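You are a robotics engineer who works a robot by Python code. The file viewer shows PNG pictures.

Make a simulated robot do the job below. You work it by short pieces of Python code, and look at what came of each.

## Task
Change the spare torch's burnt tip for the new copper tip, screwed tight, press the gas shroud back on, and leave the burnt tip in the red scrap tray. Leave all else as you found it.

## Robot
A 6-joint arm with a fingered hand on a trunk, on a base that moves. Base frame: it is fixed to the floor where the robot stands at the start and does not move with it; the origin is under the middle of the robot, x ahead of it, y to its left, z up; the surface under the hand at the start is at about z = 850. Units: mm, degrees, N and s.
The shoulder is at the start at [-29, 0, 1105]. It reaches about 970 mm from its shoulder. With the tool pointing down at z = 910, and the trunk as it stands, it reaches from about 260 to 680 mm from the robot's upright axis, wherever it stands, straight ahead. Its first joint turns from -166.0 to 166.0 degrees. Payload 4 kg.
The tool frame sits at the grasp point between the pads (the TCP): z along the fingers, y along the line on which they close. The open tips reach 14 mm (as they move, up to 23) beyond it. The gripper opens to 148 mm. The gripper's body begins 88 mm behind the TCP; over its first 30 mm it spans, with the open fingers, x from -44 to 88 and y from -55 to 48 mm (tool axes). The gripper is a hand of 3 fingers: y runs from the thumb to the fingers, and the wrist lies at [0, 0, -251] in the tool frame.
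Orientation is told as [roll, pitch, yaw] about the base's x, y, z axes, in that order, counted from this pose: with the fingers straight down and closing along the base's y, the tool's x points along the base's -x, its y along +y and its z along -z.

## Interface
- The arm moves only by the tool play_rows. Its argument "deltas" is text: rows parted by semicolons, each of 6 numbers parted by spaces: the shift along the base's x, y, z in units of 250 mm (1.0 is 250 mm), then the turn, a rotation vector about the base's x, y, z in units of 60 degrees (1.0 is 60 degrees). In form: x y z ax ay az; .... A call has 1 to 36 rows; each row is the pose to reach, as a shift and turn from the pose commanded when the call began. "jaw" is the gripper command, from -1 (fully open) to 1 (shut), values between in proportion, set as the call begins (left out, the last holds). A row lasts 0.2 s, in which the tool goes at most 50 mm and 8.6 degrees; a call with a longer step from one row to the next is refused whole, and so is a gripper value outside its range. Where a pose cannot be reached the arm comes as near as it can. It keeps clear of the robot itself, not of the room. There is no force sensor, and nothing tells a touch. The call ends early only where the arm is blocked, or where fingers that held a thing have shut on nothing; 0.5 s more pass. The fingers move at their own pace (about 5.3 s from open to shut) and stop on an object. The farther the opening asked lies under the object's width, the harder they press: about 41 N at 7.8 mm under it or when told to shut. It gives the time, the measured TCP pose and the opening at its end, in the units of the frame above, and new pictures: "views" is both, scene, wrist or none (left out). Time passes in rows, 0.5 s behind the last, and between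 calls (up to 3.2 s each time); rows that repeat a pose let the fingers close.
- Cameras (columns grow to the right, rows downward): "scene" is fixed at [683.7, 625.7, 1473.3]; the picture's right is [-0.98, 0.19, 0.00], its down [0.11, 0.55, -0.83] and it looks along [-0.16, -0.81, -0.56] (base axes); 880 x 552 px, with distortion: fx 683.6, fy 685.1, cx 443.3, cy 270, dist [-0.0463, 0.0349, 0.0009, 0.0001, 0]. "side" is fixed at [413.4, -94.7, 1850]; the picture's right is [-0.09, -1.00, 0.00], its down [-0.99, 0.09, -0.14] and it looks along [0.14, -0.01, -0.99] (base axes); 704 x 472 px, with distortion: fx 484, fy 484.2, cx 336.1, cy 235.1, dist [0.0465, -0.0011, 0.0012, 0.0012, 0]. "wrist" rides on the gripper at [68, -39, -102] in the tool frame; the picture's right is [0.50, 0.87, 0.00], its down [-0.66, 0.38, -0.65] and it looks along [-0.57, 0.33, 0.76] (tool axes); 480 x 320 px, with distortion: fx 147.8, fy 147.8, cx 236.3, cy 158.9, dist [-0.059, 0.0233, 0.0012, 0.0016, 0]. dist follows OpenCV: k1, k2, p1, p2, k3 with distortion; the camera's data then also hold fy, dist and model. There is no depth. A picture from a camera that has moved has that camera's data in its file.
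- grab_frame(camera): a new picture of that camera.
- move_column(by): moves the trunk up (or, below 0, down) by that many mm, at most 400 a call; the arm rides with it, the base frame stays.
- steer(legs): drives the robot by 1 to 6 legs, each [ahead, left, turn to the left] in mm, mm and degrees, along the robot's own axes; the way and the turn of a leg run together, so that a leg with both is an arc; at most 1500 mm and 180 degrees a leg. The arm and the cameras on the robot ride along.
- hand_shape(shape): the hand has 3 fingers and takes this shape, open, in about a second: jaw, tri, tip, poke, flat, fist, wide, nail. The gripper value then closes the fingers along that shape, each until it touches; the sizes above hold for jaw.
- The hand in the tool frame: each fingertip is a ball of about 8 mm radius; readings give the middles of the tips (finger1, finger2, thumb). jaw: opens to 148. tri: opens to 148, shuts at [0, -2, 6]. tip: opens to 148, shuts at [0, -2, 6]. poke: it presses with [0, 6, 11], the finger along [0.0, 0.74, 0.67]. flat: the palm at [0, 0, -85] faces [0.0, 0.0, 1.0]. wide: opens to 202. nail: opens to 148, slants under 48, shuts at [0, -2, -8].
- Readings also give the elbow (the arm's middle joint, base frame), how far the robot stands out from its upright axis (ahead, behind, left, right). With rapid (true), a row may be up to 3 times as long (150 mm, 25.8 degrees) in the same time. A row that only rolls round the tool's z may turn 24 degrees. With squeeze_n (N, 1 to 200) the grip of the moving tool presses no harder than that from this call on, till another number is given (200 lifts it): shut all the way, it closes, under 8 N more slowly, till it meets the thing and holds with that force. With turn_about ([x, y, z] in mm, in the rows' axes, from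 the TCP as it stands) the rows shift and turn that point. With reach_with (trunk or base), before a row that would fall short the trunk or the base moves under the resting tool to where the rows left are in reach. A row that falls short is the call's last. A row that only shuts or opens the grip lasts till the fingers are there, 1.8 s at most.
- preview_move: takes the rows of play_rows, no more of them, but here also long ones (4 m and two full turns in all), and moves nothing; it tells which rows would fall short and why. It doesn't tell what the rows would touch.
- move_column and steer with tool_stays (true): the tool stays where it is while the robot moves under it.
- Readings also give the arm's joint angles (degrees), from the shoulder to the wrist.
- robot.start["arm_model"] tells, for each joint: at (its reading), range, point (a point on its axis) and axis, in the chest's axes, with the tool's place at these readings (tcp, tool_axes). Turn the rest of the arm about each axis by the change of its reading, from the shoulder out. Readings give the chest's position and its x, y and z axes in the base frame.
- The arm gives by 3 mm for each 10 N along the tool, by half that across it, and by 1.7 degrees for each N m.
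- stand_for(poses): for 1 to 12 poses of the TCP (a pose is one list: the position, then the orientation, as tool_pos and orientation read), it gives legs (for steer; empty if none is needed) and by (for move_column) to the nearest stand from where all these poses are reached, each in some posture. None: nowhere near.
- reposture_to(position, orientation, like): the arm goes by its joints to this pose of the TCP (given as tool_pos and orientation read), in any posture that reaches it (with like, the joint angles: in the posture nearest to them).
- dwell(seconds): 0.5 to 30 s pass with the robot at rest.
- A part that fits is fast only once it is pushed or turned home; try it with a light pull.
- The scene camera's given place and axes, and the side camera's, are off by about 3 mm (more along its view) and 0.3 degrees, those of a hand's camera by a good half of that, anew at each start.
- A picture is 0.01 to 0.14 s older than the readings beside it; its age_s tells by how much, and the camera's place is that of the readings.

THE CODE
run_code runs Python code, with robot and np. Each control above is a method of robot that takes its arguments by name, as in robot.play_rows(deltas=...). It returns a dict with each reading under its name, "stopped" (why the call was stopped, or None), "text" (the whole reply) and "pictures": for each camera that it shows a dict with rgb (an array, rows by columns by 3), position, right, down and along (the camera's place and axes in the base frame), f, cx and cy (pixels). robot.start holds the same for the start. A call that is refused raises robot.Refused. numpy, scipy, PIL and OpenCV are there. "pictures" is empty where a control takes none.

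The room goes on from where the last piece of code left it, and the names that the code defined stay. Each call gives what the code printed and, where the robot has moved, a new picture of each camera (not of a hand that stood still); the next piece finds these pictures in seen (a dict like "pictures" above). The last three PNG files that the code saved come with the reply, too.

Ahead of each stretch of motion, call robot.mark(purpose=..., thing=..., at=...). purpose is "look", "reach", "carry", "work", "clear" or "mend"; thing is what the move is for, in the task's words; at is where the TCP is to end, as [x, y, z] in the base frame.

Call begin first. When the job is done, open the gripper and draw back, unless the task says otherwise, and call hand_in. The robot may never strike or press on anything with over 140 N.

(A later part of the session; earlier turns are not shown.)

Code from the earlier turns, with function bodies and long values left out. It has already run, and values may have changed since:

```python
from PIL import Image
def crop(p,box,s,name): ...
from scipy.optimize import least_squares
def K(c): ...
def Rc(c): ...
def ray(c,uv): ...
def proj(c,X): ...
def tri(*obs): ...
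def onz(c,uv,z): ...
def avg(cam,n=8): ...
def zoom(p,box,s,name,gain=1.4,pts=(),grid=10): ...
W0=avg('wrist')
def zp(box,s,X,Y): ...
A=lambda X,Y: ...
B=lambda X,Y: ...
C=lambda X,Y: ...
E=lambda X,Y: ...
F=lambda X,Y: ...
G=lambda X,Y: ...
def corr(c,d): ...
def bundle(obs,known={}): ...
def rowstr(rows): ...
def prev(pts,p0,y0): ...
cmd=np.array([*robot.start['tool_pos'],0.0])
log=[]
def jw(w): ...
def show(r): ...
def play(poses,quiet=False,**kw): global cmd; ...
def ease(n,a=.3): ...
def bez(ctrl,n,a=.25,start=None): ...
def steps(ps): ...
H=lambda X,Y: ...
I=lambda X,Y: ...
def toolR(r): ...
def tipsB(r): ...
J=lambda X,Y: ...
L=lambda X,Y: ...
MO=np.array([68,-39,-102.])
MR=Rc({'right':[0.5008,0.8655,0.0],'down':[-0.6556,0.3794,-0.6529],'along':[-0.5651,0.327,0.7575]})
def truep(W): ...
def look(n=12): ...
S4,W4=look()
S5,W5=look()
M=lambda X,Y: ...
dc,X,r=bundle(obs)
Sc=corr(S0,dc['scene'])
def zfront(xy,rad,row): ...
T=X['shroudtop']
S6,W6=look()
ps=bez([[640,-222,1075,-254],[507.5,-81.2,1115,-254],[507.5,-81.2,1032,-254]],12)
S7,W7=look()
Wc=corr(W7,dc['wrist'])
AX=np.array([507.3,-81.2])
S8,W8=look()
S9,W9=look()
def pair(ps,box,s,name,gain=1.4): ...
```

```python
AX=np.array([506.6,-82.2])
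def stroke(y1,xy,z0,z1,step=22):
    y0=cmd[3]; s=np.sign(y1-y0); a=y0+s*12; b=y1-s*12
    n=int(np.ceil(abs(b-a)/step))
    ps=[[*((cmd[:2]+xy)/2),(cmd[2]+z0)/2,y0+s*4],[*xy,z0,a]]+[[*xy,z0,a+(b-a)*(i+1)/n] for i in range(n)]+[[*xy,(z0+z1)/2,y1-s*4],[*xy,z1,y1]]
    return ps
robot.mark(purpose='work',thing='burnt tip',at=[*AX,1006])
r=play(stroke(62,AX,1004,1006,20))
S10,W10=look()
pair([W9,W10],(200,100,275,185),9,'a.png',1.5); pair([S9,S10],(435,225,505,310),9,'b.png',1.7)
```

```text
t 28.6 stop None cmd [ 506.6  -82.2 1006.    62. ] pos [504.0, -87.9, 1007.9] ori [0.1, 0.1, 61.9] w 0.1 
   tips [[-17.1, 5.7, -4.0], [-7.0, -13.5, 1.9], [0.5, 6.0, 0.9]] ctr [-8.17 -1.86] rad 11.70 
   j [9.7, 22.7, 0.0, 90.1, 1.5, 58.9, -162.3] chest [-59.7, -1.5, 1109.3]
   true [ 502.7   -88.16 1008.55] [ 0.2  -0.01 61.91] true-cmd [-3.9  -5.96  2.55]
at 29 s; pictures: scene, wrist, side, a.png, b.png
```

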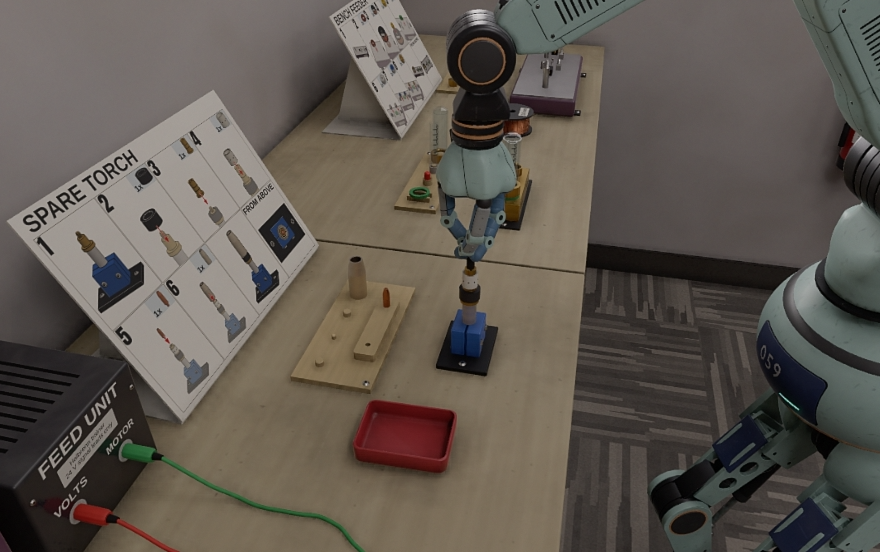

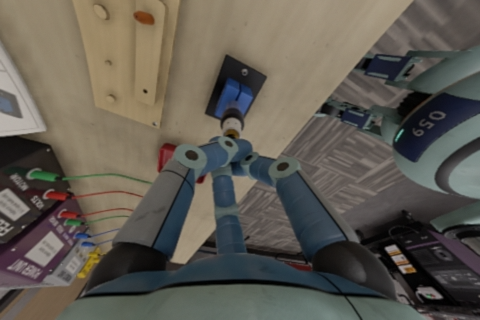

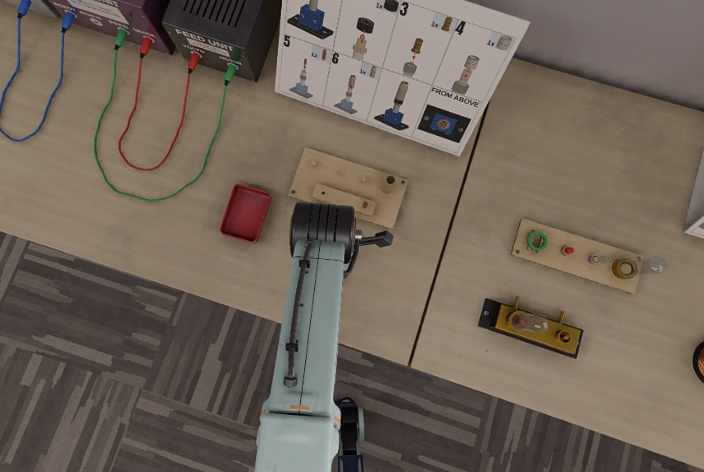

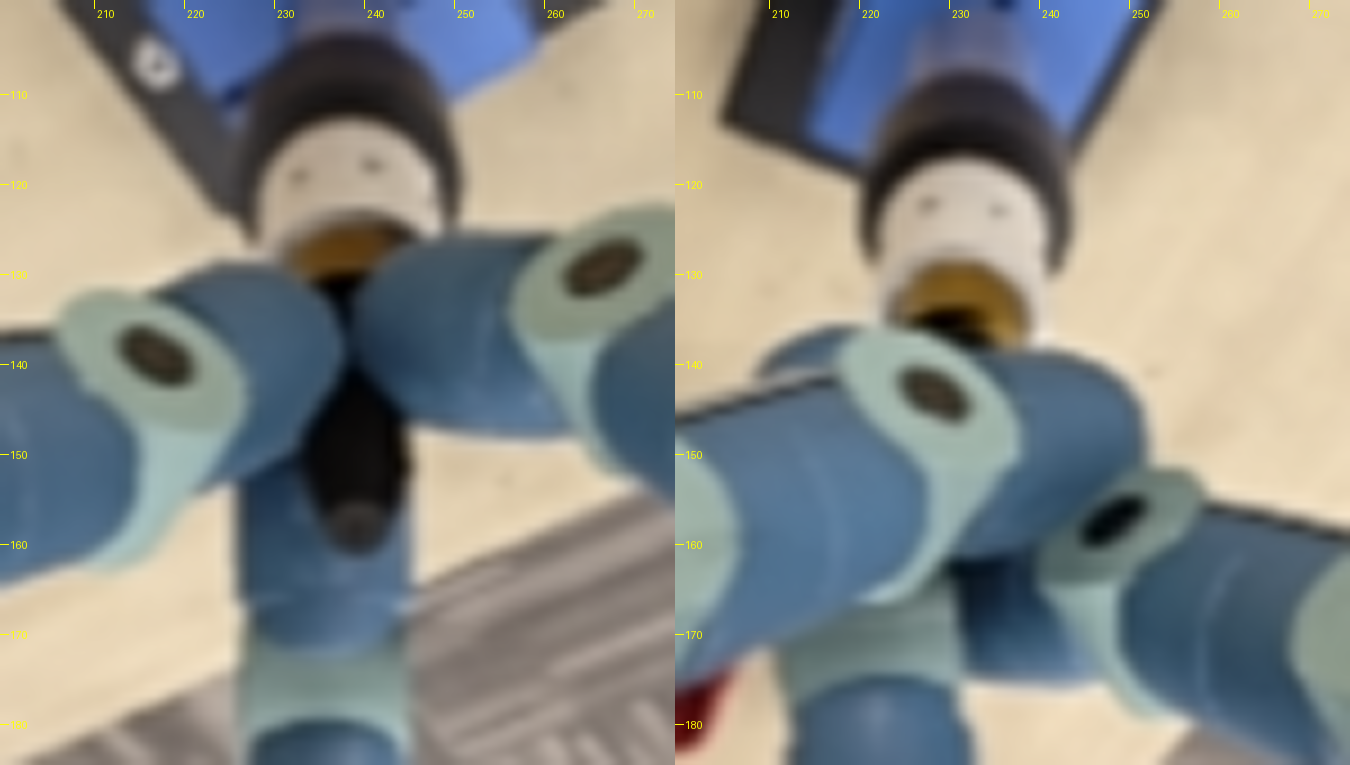

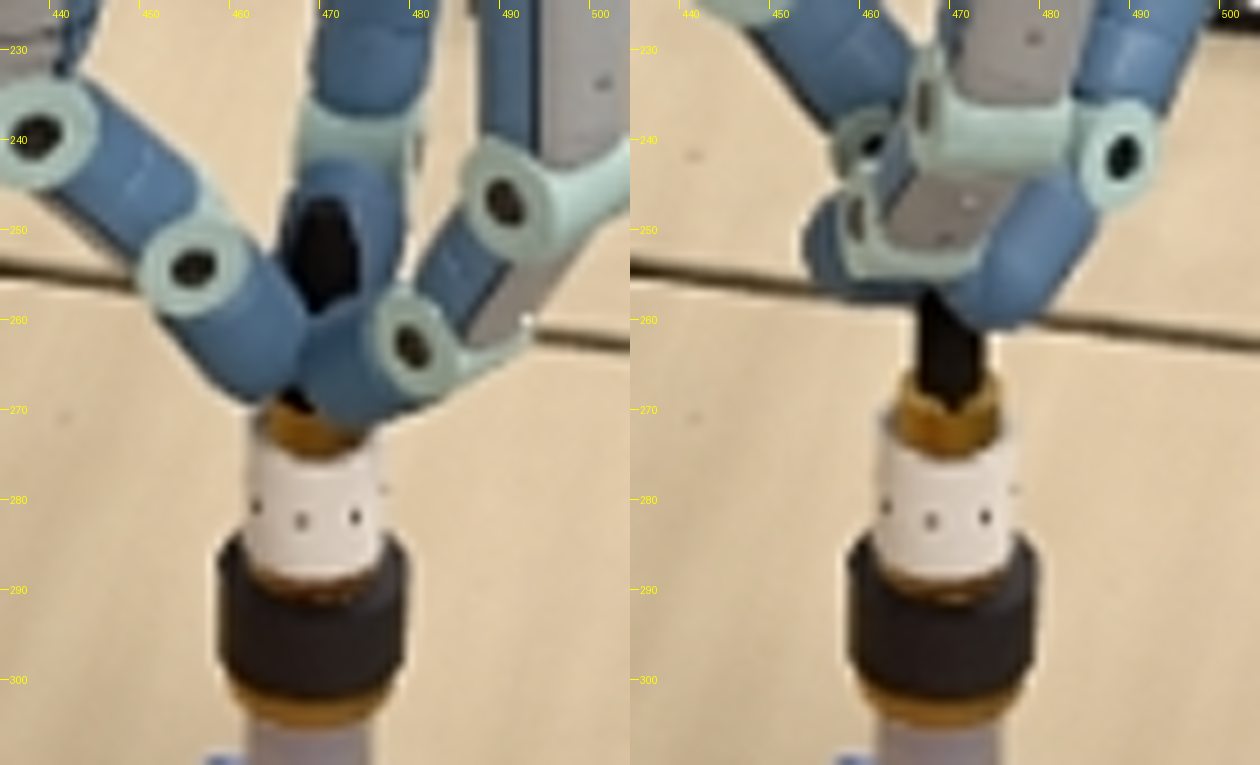

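```python
robot.mark(purpose='mend',thing='burnt tip',at=[*AX,1006])
r=play([cmd.copy()],jaw=jw(26))
S11,W11=look()
pair([W8,W11],(200,100,275,185),9,'a.png',1.5); pair([S7,S11],(435,225,505,310),9,'b.png',1.7)
```

```text
t 30.3 stop None cmd [ 506.6  -82.2 1006.    62. ] pos [506.3, -82.3, 1005.0] ori [0.1, 0.1, 62.0] w 26.2 
   tips [[18.6, 10.3, 5.9], [-19.4, 11.5, 5.9], [0.1, -21.2, 6.1]] ctr [-0.73  0.47] rad 21.69 
   j [9.2, 23.0, 0.0, 90.2, 1.6, 58.4, -161.9] chest [-59.8, -0.4, 1108.9]
   true [ 505.51  -82.62 1005.98] [ 0.22 -0.03 61.89] true-cmd [-1.09 -0.42 -0.02]
at 30 s; pictures: scene, wrist, side, a.png, b.png
```

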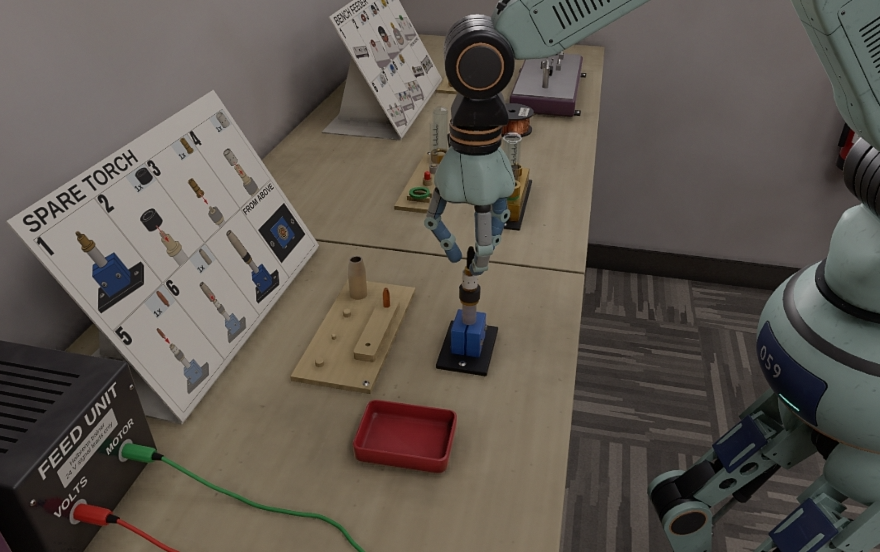

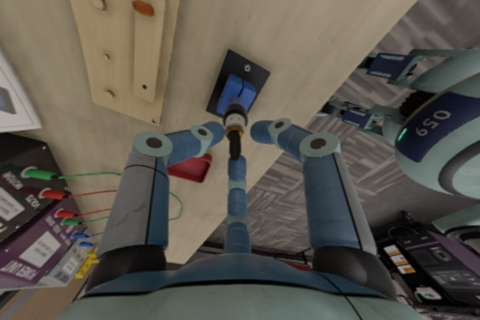

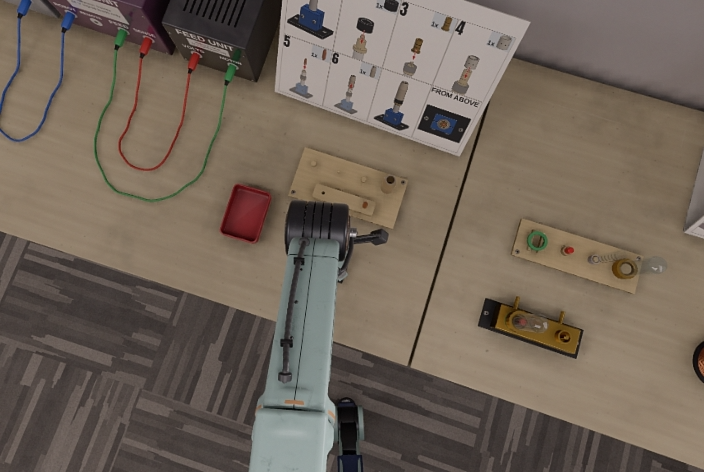

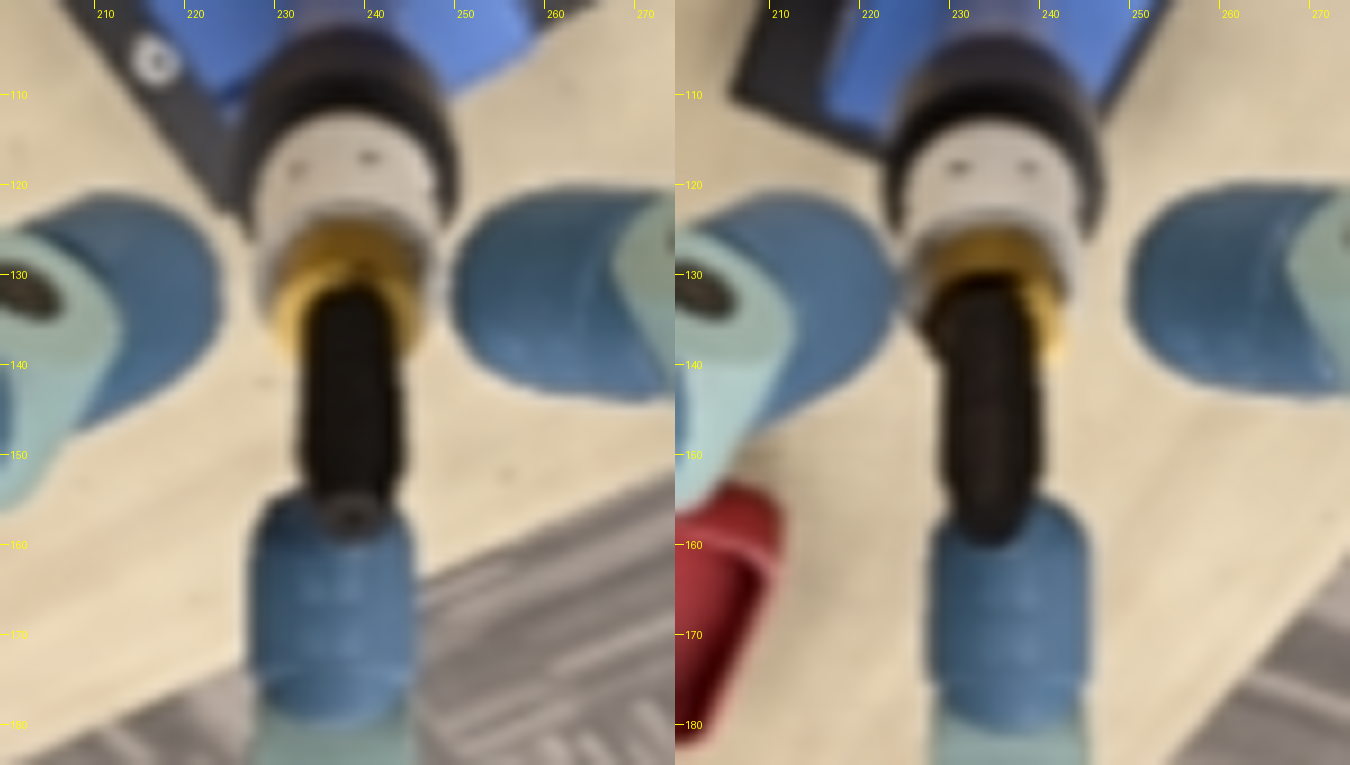

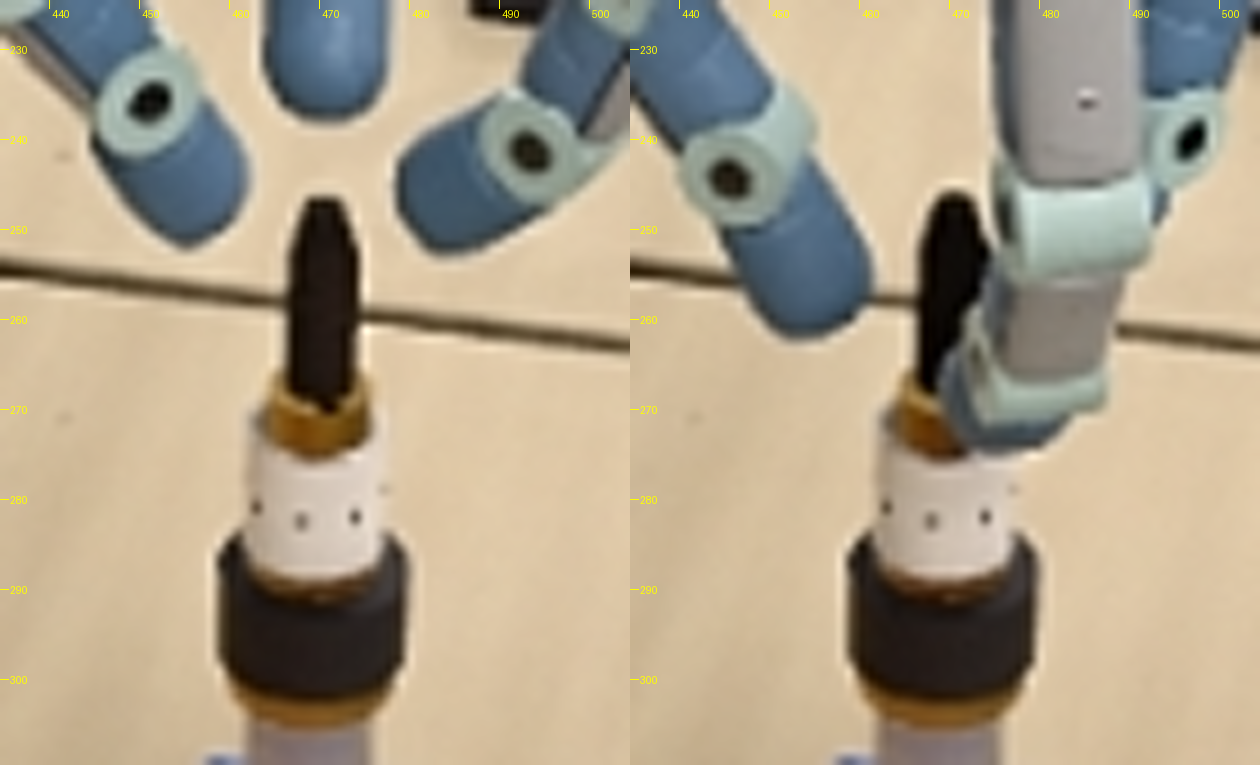

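```python
def toprow(S,r0=241,r1=250,cols=(470,471),ch=2):
    a=S['f32'][r0:r1+1,cols[0]:cols[1]+1,ch].mean(1); hi=a[:2].mean(); lo=a[-1]; h=(hi+lo)/2
    i=np.argmax(a<h); return r0+i-1+(a[i-1]-h)/(a[i-1]-a[i])
print([toprow(S) for S in (S5,S6,S7,S11)])
from scipy.ndimage import map_coordinates
WC={'position':MO,'right':MR[0],'down':MR[1],'along':MR[2],'f':147.8,'fy':147.8,'cx':236.3,'cy':158.9,'dist':W0['dist']}
WC=corr(WC,np.array([-0.1,0.5,3,0.1,0,0]))
def diffedge(W,ztcp,ZD=957.5,rad=10):
    # front edge of the white diffuser against the black ring -> axis in tool frame
    g=W['f32'][...,2]; zt=ztcp-ZD; c=np.zeros(2)
    for it in range(3):
        pts=[]
        for a in np.radians(np.linspace(-30-62,-30+62,21)):
            d=np.array([np.cos(a),np.sin(a)]); rs=np.linspace(rad-5,rad+5,81)
            uv=proj(WC,np.c_[c+rs[:,None]*d,np.full(81,zt)]); v=map_coordinates(g,[uv[:,1],uv[:,0]],order=3)
            k=np.argmin(np.gradient(v)); pts.append(c+rs[k]*d)
        pts=np.array(pts); s=least_squares(lambda q:np.linalg.norm(pts-q,axis=1)-rad,c,loss='soft_l1',f_scale=.3); c=s.x
    return c,s.fun.std()
def t2b(v,yaw): return (toolR({'orientation':[0,0,yaw]})@[v[0],v[1],0])[:2]
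for W,z,y in ((W4,1009,-134),(W7,1032,-254),(W8,1003.7,-266),(W9,1002.6,-266),(W10,1008,62),(W11,1005.6,62)):
    c,e=diffedge(W,z); print(z,y,c,'%.2f'%e,'right,toward cam',c@[.5,.866],c@[.866,-.5],'base',t2b(c,y),truep(W)[0][:2]+t2b(c,y))
print([l[1]['robot x, y, heading'] for l in log][-3:])
```

```text
[np.float64(246.52629063097515), np.float64(246.52509652509653), np.float64(246.46475409836066), np.float64(245.86617100371748)]
1009 -134 [ 2.43 -0.85] 0.18 right,toward cam 0.4800548551155361 2.5280888776756774 base [1.08 2.34] [508.34 -79.28]
1032 -254 [ 2.95 -1.45] 0.13 right,toward cam 0.22239846796425614 3.27639147977869 base [ 2.2  -2.44] [509.83 -83.15]
1003.7 -266 [4.04 0.05] 0.14 right,toward cam 2.066396704029268 3.470416026868145 base [ 0.23 -4.03] [508.6  -83.09]
1002.6 -266 [3.91 0.4 ] 0.09 right,toward cam 2.305653378683189 3.185607034894969 base [-0.13 -3.93] [508.75 -82.58]
1008 62 [-6.12 -2.34] 0.13 right,toward cam -5.087106394185202 -4.126312098840842 base [4.94 4.3 ] [507.64 -83.86]
1005.6 62 [ 0.69 -2.27] 0.16 right,toward cam -1.6184625449062364 1.7364820175348425 base [ 1.68 -1.68] [507.19 -84.3 ]
[[2.4, 0.9, -0.1], [2.4, 0.8, -0.1], [2.4, 0.9, -0.1]]
at 30 s; pictures: none, as the robot has not moved
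```

```python
WC={'position':MO,'right':MR[0],'down':MR[1],'along':MR[2],'f':147.8,'fy':147.8,'cx':236.3,'cy':158.9,'dist':W0['dist']}
WC=corr(WC,np.array([-0.1,0.6,5.5,0.14,0,0]))
cal=((W4,1009,-134),(W7,1032,-254),(W8,1003.7,-266),(W9,1002.6,-266),(W10,1008,62),(W11,1005.6,62))
for ZD in (952,954,956,958):
    a=np.array([truep(W)[0][:2]+t2b(diffedge(W,z,ZD)[0],y) for W,z,y in cal]); print(ZD,a.mean(0),a.std(0))
AX=np.array([507.5,-81.5])
robot.mark(purpose='reach',thing='burnt tip',at=[*AX,1004.5])
r=play(stroke(-266,AX,1004.5,1004.5,23.5))
S12,W12=look()
print(t2b(diffedge(W12,1004.5,955)[0],-266))
```

```text
952 [505.86 -83.32] [2.91 5.48]
954 [506.54 -83.6 ] [2.15 5.21]
956 [505.05 -82.43] [6.22 1.79]
958 [507.8  -82.22] [0.97 1.08]
t 34.1 stop None cmd [ 507.5  -81.5 1004.5 -266. ] pos [508.1, -81.8, 1004.9] ori [-0.1, -0.1, 93.7] w 26.2 
   tips [[18.6, 10.3, 5.9], [-19.4, 11.5, 5.9], [0.1, -21.2, 6.1]] ctr [-0.73  0.47] rad 21.69 
   j [9.2, 23.2, 0.0, 89.9, 1.8, 58.5, 166.1] chest [-59.8, -0.4, 1108.9]
   true [ 506.46  -81.11 1005.49] [ 0.09 -0.28 93.74] true-cmd [-1.04  0.39  0.99]
[ 0.57 -0.77]
at 34 s; pictures: scene, wrist, side
```

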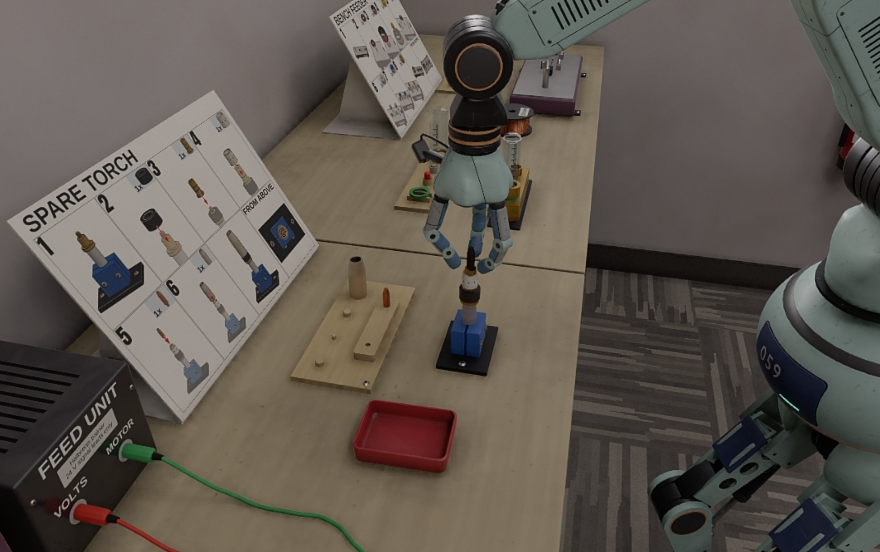

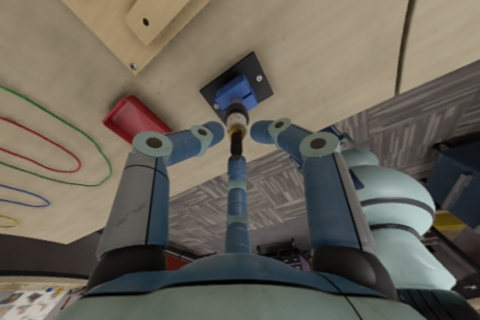

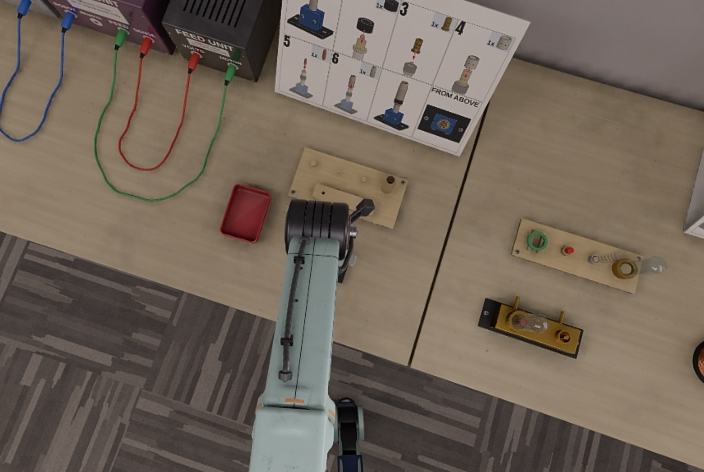

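```python
cal=((W4,1009,-134),(W7,1032,-254),(W8,1003.7,-266),(W9,1002.6,-266),(W12,1005,-266),(W11,1005.6,62))
for ZD in (952,954,955,956,958):
    a=np.array([truep(W)[0][:2]+t2b(diffedge(W,z,ZD)[0],y) for W,z,y in cal]); print(ZD,a.mean(0),a.std(0))
r=play([cmd.copy()],jaw=1,squeeze_n=12)
S13,W13=look()
AX=np.array([507.8,-81.6])
robot.mark(purpose='work',thing='burnt tip',at=[*AX,1006])
r=play(stroke(-134,AX,1004.7,1005,22))
S14,W14=look()
pair([W13,W14],(200,100,275,185),9,'a.png',1.5); pair([S13,S14],(435,225,505,310),9,'b.png',1.7)
```

```text
952 [507.   -80.85] [0.48 0.85]
954 [507.36 -81.29] [0.44 0.45]
955 [507.53 -81.51] [0.47 0.42]
956 [507.71 -81.73] [0.5  0.56]
958 [508.06 -82.16] [0.61 1.03]
t 35.3 stop None cmd [ 507.5  -81.5 1004.5 -266. ] pos [507.4, -81.0, 1003.9] ori [0.0, -0.2, 94.0] w 4.8 
   tips [[9.1, 5.5, 6.0], [-8.8, 4.7, 5.3], [-0.4, -10.7, 5.9]] ctr [ 0.39 -0.28] rad 10.45 
   j [9.2, 23.2, 0.0, 90.1, 1.8, 58.4, 166.0] chest [-59.6, -0.4, 1108.9]
   true [ 505.83  -81.96 1004.58] [ 0.04 -0.22 93.94] true-cmd [-1.67 -0.46  0.08]
t 37.6 stop None cmd [ 507.8  -81.6 1005.  -134. ] pos [508.9, -81.0, 1003.9] ori [0.1, 0.2, -134.0] w 5.0 
   tips [[9.1, 5.5, 6.0], [-8.8, 4.7, 5.3], [-0.4, -10.7, 5.9]] ctr [ 0.39 -0.28] rad 10.45 
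   j [9.1, 23.2, 0.0, 89.9, 1.6, 58.3, 34.0] chest [-59.6, -0.1, 1108.8]
   true [ 508.4   -81.98 1005.5 ] [   0.09    0.05 -133.91] true-cmd [ 0.6  -0.38  0.5 ]
at 38 s; pictures: scene, wrist, side, a.png, b.png
```

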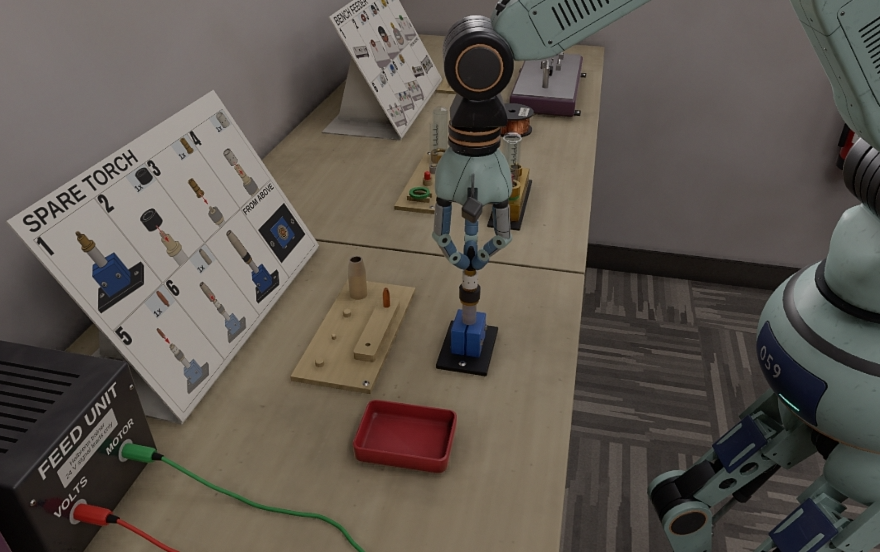

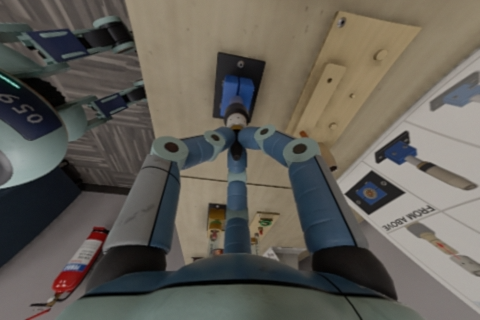

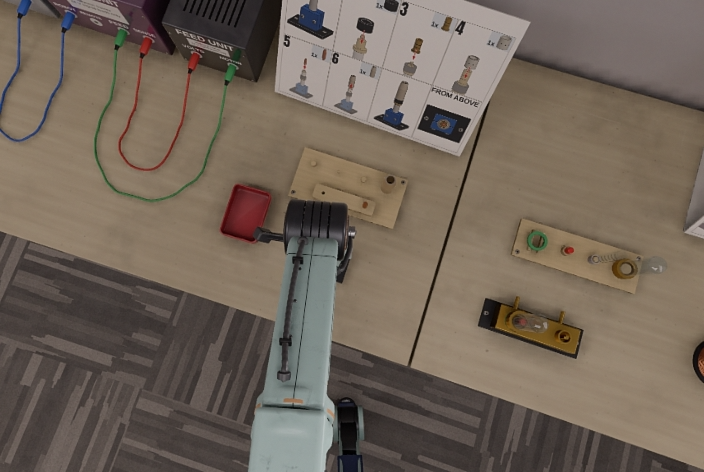

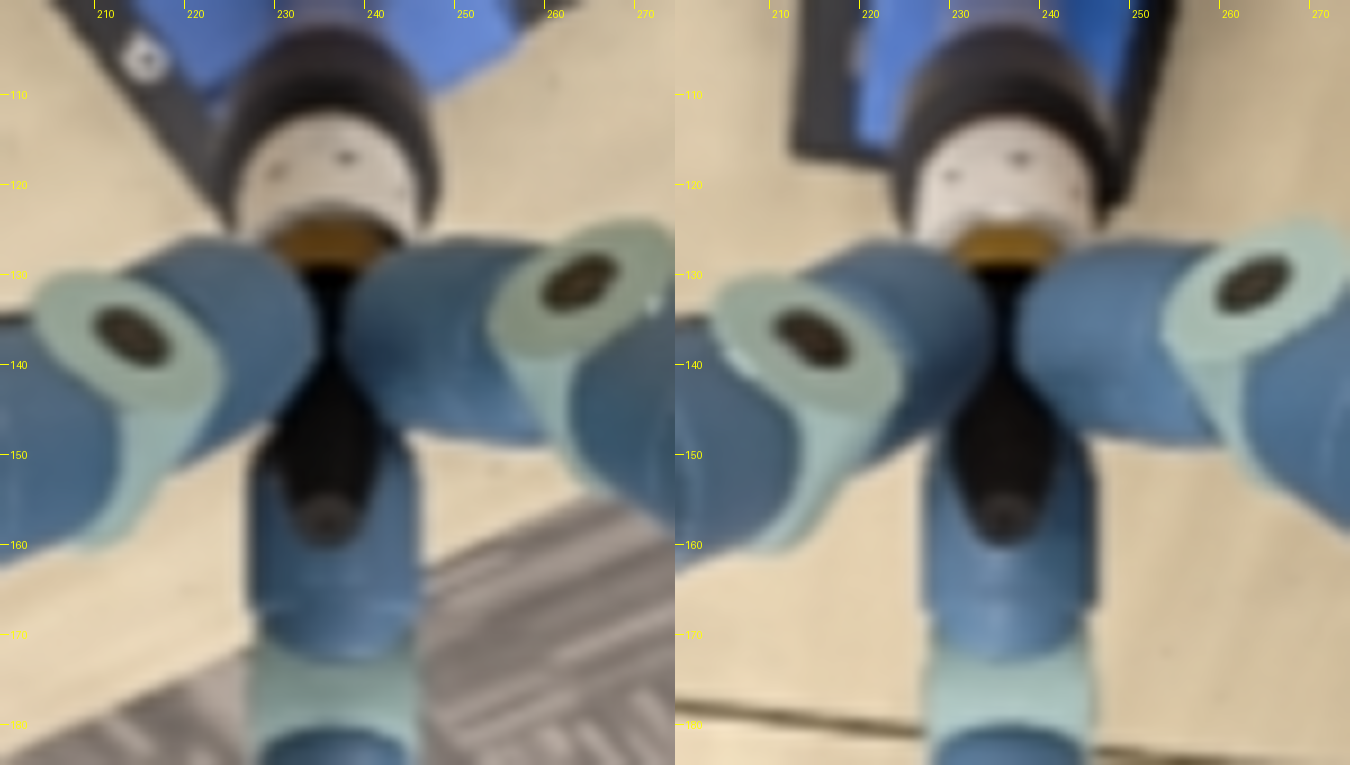

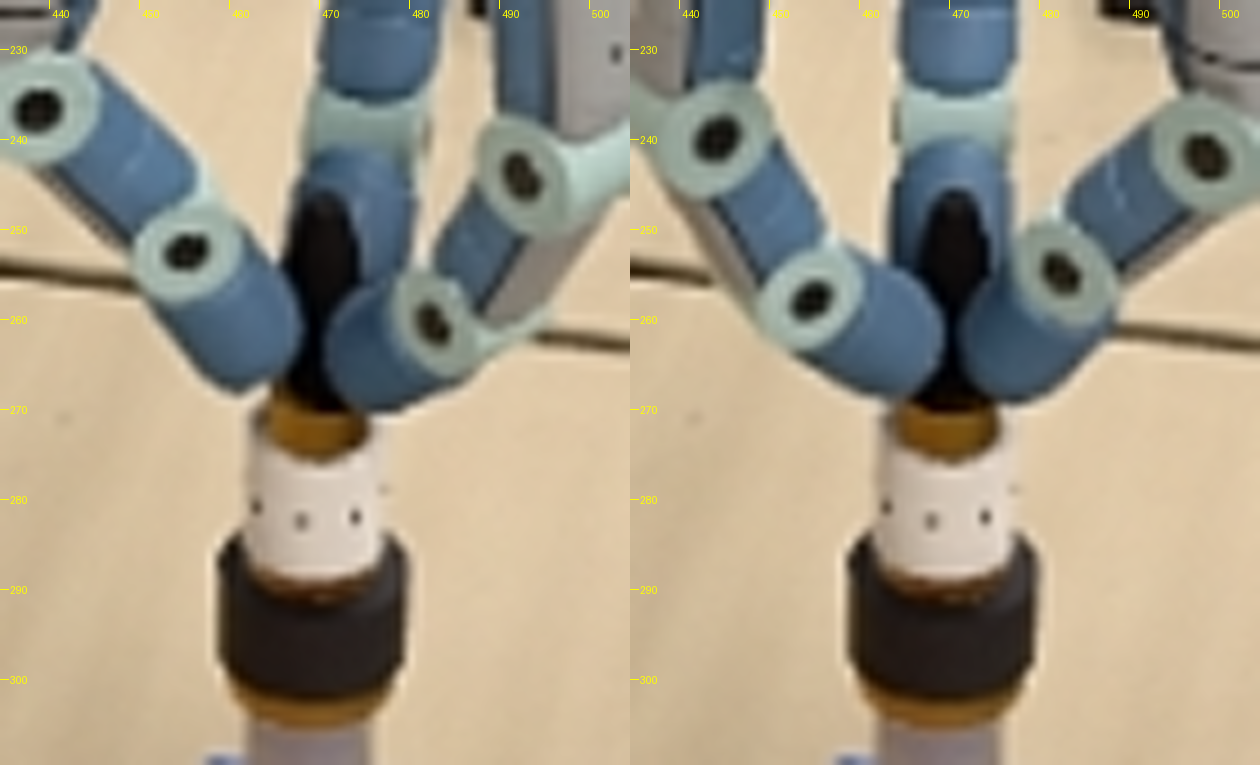

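```python
print([toprow(S,243,250) for S in (S8,S9,S12,S13,S14)])
AX=np.array([507.5,-81.5])
r=play(stroke(62,AX,1005.4,1007.8,22))
S15,W15=look()
pair([W14,W15],(200,100,275,185),9,'a.png',1.5); pair([S14,S15],(435,225,505,310),9,'b.png',1.7)
print(toprow(S15,239,248))
def wtop(W,r0=154,r1=168):
    a=W['f32'][r0:r1,234:239,2].mean(1); g=np.gradient(a); k=np.argmax(g); return r0+k+.5*(g[k-1]-g[k+1])/(g[k-1]-2*g[k]+g[k+1])
print([wtop(W) for W in (W13,W14,W15)])
```

```text
[np.float64(246.7295321637427), np.float64(246.59459459459458), np.float64(246.15697674418604), np.float64(246.03977272727272), np.float64(245.66686893203882)]
t 40.3 stop None cmd [ 507.5  -81.5 1007.8   62. ] pos [506.7, -80.9, 1004.7] ori [0.2, -0.2, 62.0] w 6.1 
   tips [[9.4, 3.7, 6.5], [-8.8, 4.7, 5.3], [1.0, -11.3, 5.3]] ctr [ 0.02 -0.9 ] rad 10.45 
   j [9.2, 23.1, 0.0, 90.1, 1.9, 58.4, -162.2] chest [-59.4, -0.4, 1108.8]
   true [ 507.06  -80.65 1005.66] [ 0.09 -0.34 61.98] true-cmd [-0.44  0.85 -2.14]
245.3977900552486
[np.float64(160.2274569402229), np.float64(160.05483870967743), np.float64(160.28920634920635)]
at 40 s; pictures: scene, wrist, side, a.png, b.png
```

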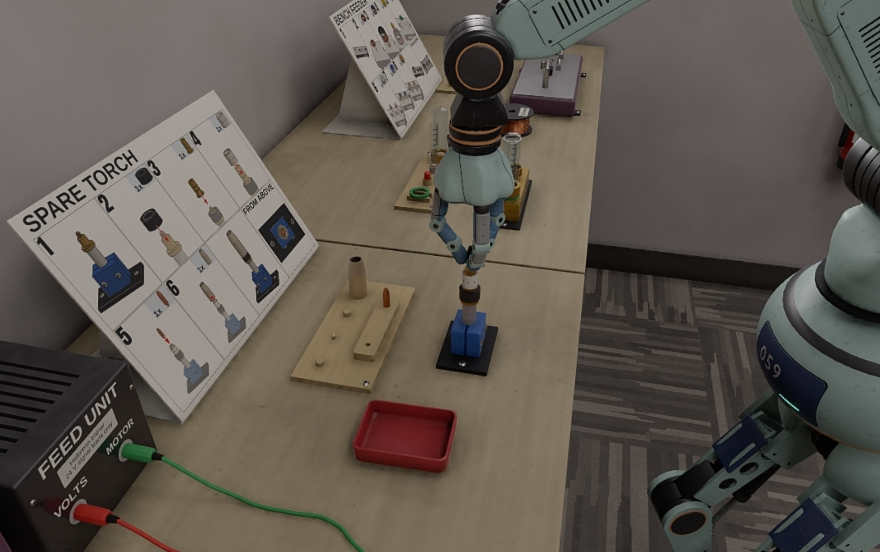

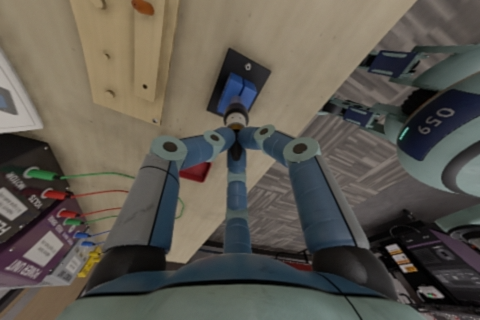

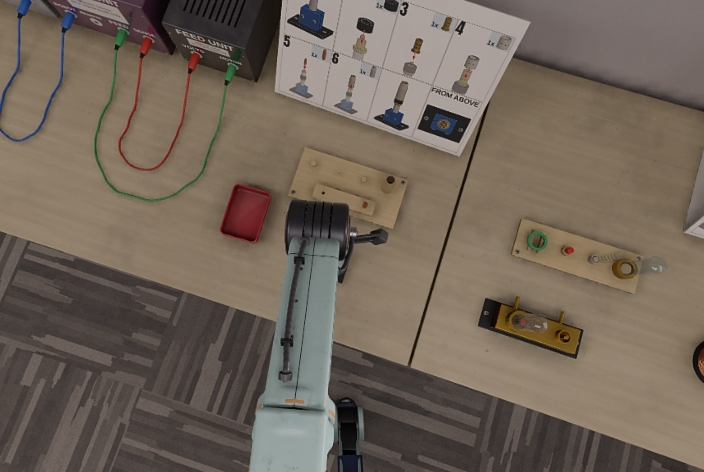

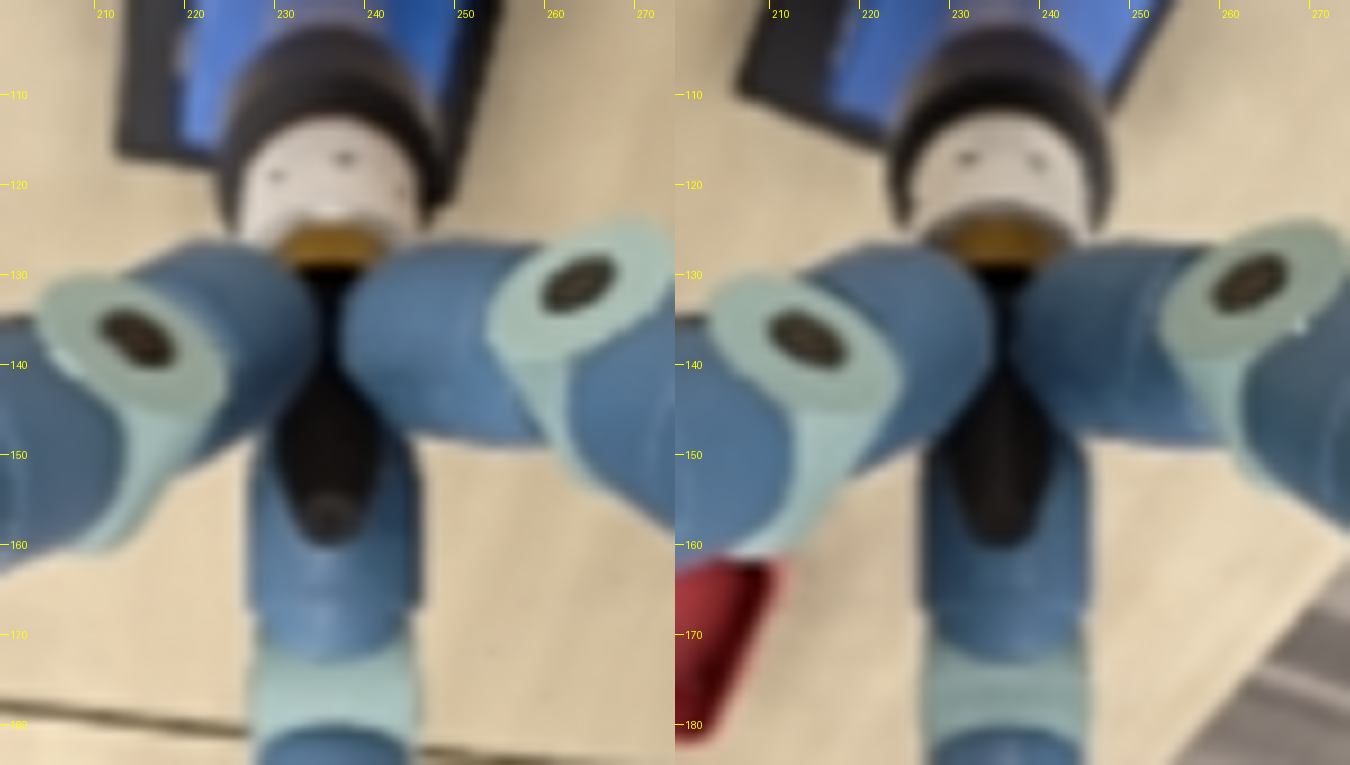

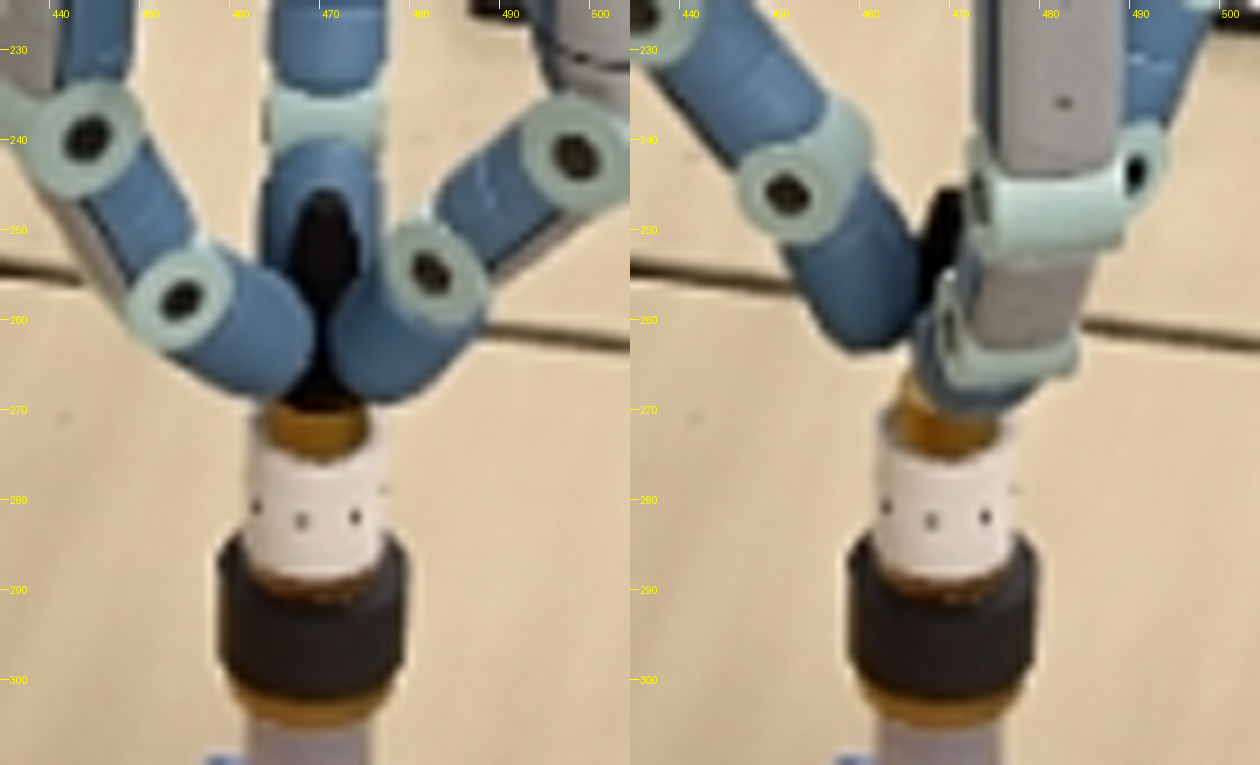

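```python
def unscrew(zg):
    robot.mark(purpose='reach',thing='burnt tip',at=[*AX,zg])
    p=cmd.copy(); p[2]=(p[2]+zg)/2
    ps=stroke(-266,AX+[.3,0],zg,zg,23.5); ps[0][2]=zg
    play([p]+ps,jaw=jw(20))
    S,W=look(6); print('   top',toprow(S,241,249),'off',t2b(diffedge(W,zg,954.6)[0],-266))
    play([cmd.copy()],jaw=1,squeeze_n=12)
    Sa,Wa=look(6)
    robot.mark(purpose='work',thing='burnt tip',at=[*AX,zg+3.3])
    play(stroke(62,AX,zg+.7,zg+3.3,22))
    Sb,Wb=look(8); print('   top',toprow(Sb,238,248),wtop(Wa),wtop(Wb))
    pair([Wa,Wb],(200,100,275,185),9,'a.png',1.5); pair([S,Sb],(435,225,505,310),9,'b.png',1.7)
    return Sb,Wb
S16,W16=unscrew(1005.4)
```

```text
t 44.3 stop None cmd [ 507.8  -81.5 1005.4 -266. ] pos [508.3, -81.6, 1003.0] ori [-0.1, -0.1, 93.7] w 22.1 
   tips [[15.4, 8.9, 6.2], [-15.2, 9.1, 6.9], [-0.5, -17.8, 6.3]] ctr [ 0.04 -0.04] rad 17.77 
   j [9.2, 23.4, 0.0, 89.8, 1.7, 58.4, 166.3] chest [-59.8, -0.4, 1108.9]
   true [ 507.96  -81.45 1003.41] [ 0.05 -0.15 93.64] true-cmd [ 0.16  0.05 -1.99]
   top 245.7674418604651 off [-0.57  0.44]
t 45.7 stop None cmd [ 507.8  -81.5 1005.4 -266. ] pos [508.3, -81.5, 1002.8] ori [0.0, -0.1, 93.9] w 6.3 
   tips [[9.4, 5.0, 6.1], [-9.6, 5.7, 5.9], [0.0, -10.5, 6.1]] ctr [-0.29  0.27] rad 10.78 
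   j [9.2, 23.4, 0.0, 89.9, 1.7, 58.4, 166.2] chest [-59.7, -0.4, 1108.9]
   true [ 507.13  -80.7  1003.28] [ 0.1  -0.18 93.77] true-cmd [-0.67  0.8  -2.12]
t 49.7 stop None cmd [ 507.5  -81.5 1008.7   62. ] pos [508.3, -82.7, 1004.6] ori [0.2, 0.1, 62.3] w 6.3 
   tips [[8.5, 5.5, 5.2], [-9.6, 5.7, 5.9], [0.0, -10.5, 6.1]] ctr [-0.61  0.08] rad 10.60 
   j [9.2, 23.2, 0.0, 89.8, 1.6, 58.8, -162.3] chest [-58.4, -0.2, 1110.0]
   true [ 507.74  -81.05 1005.5 ] [ 0.26  0.07 62.28] true-cmd [ 0.24  0.45 -3.2 ]
   top 244.6023413897281 162.2579908675799 161.4250493096647
at 50 s; pictures: scene, wrist, side, a.png, b.png
```

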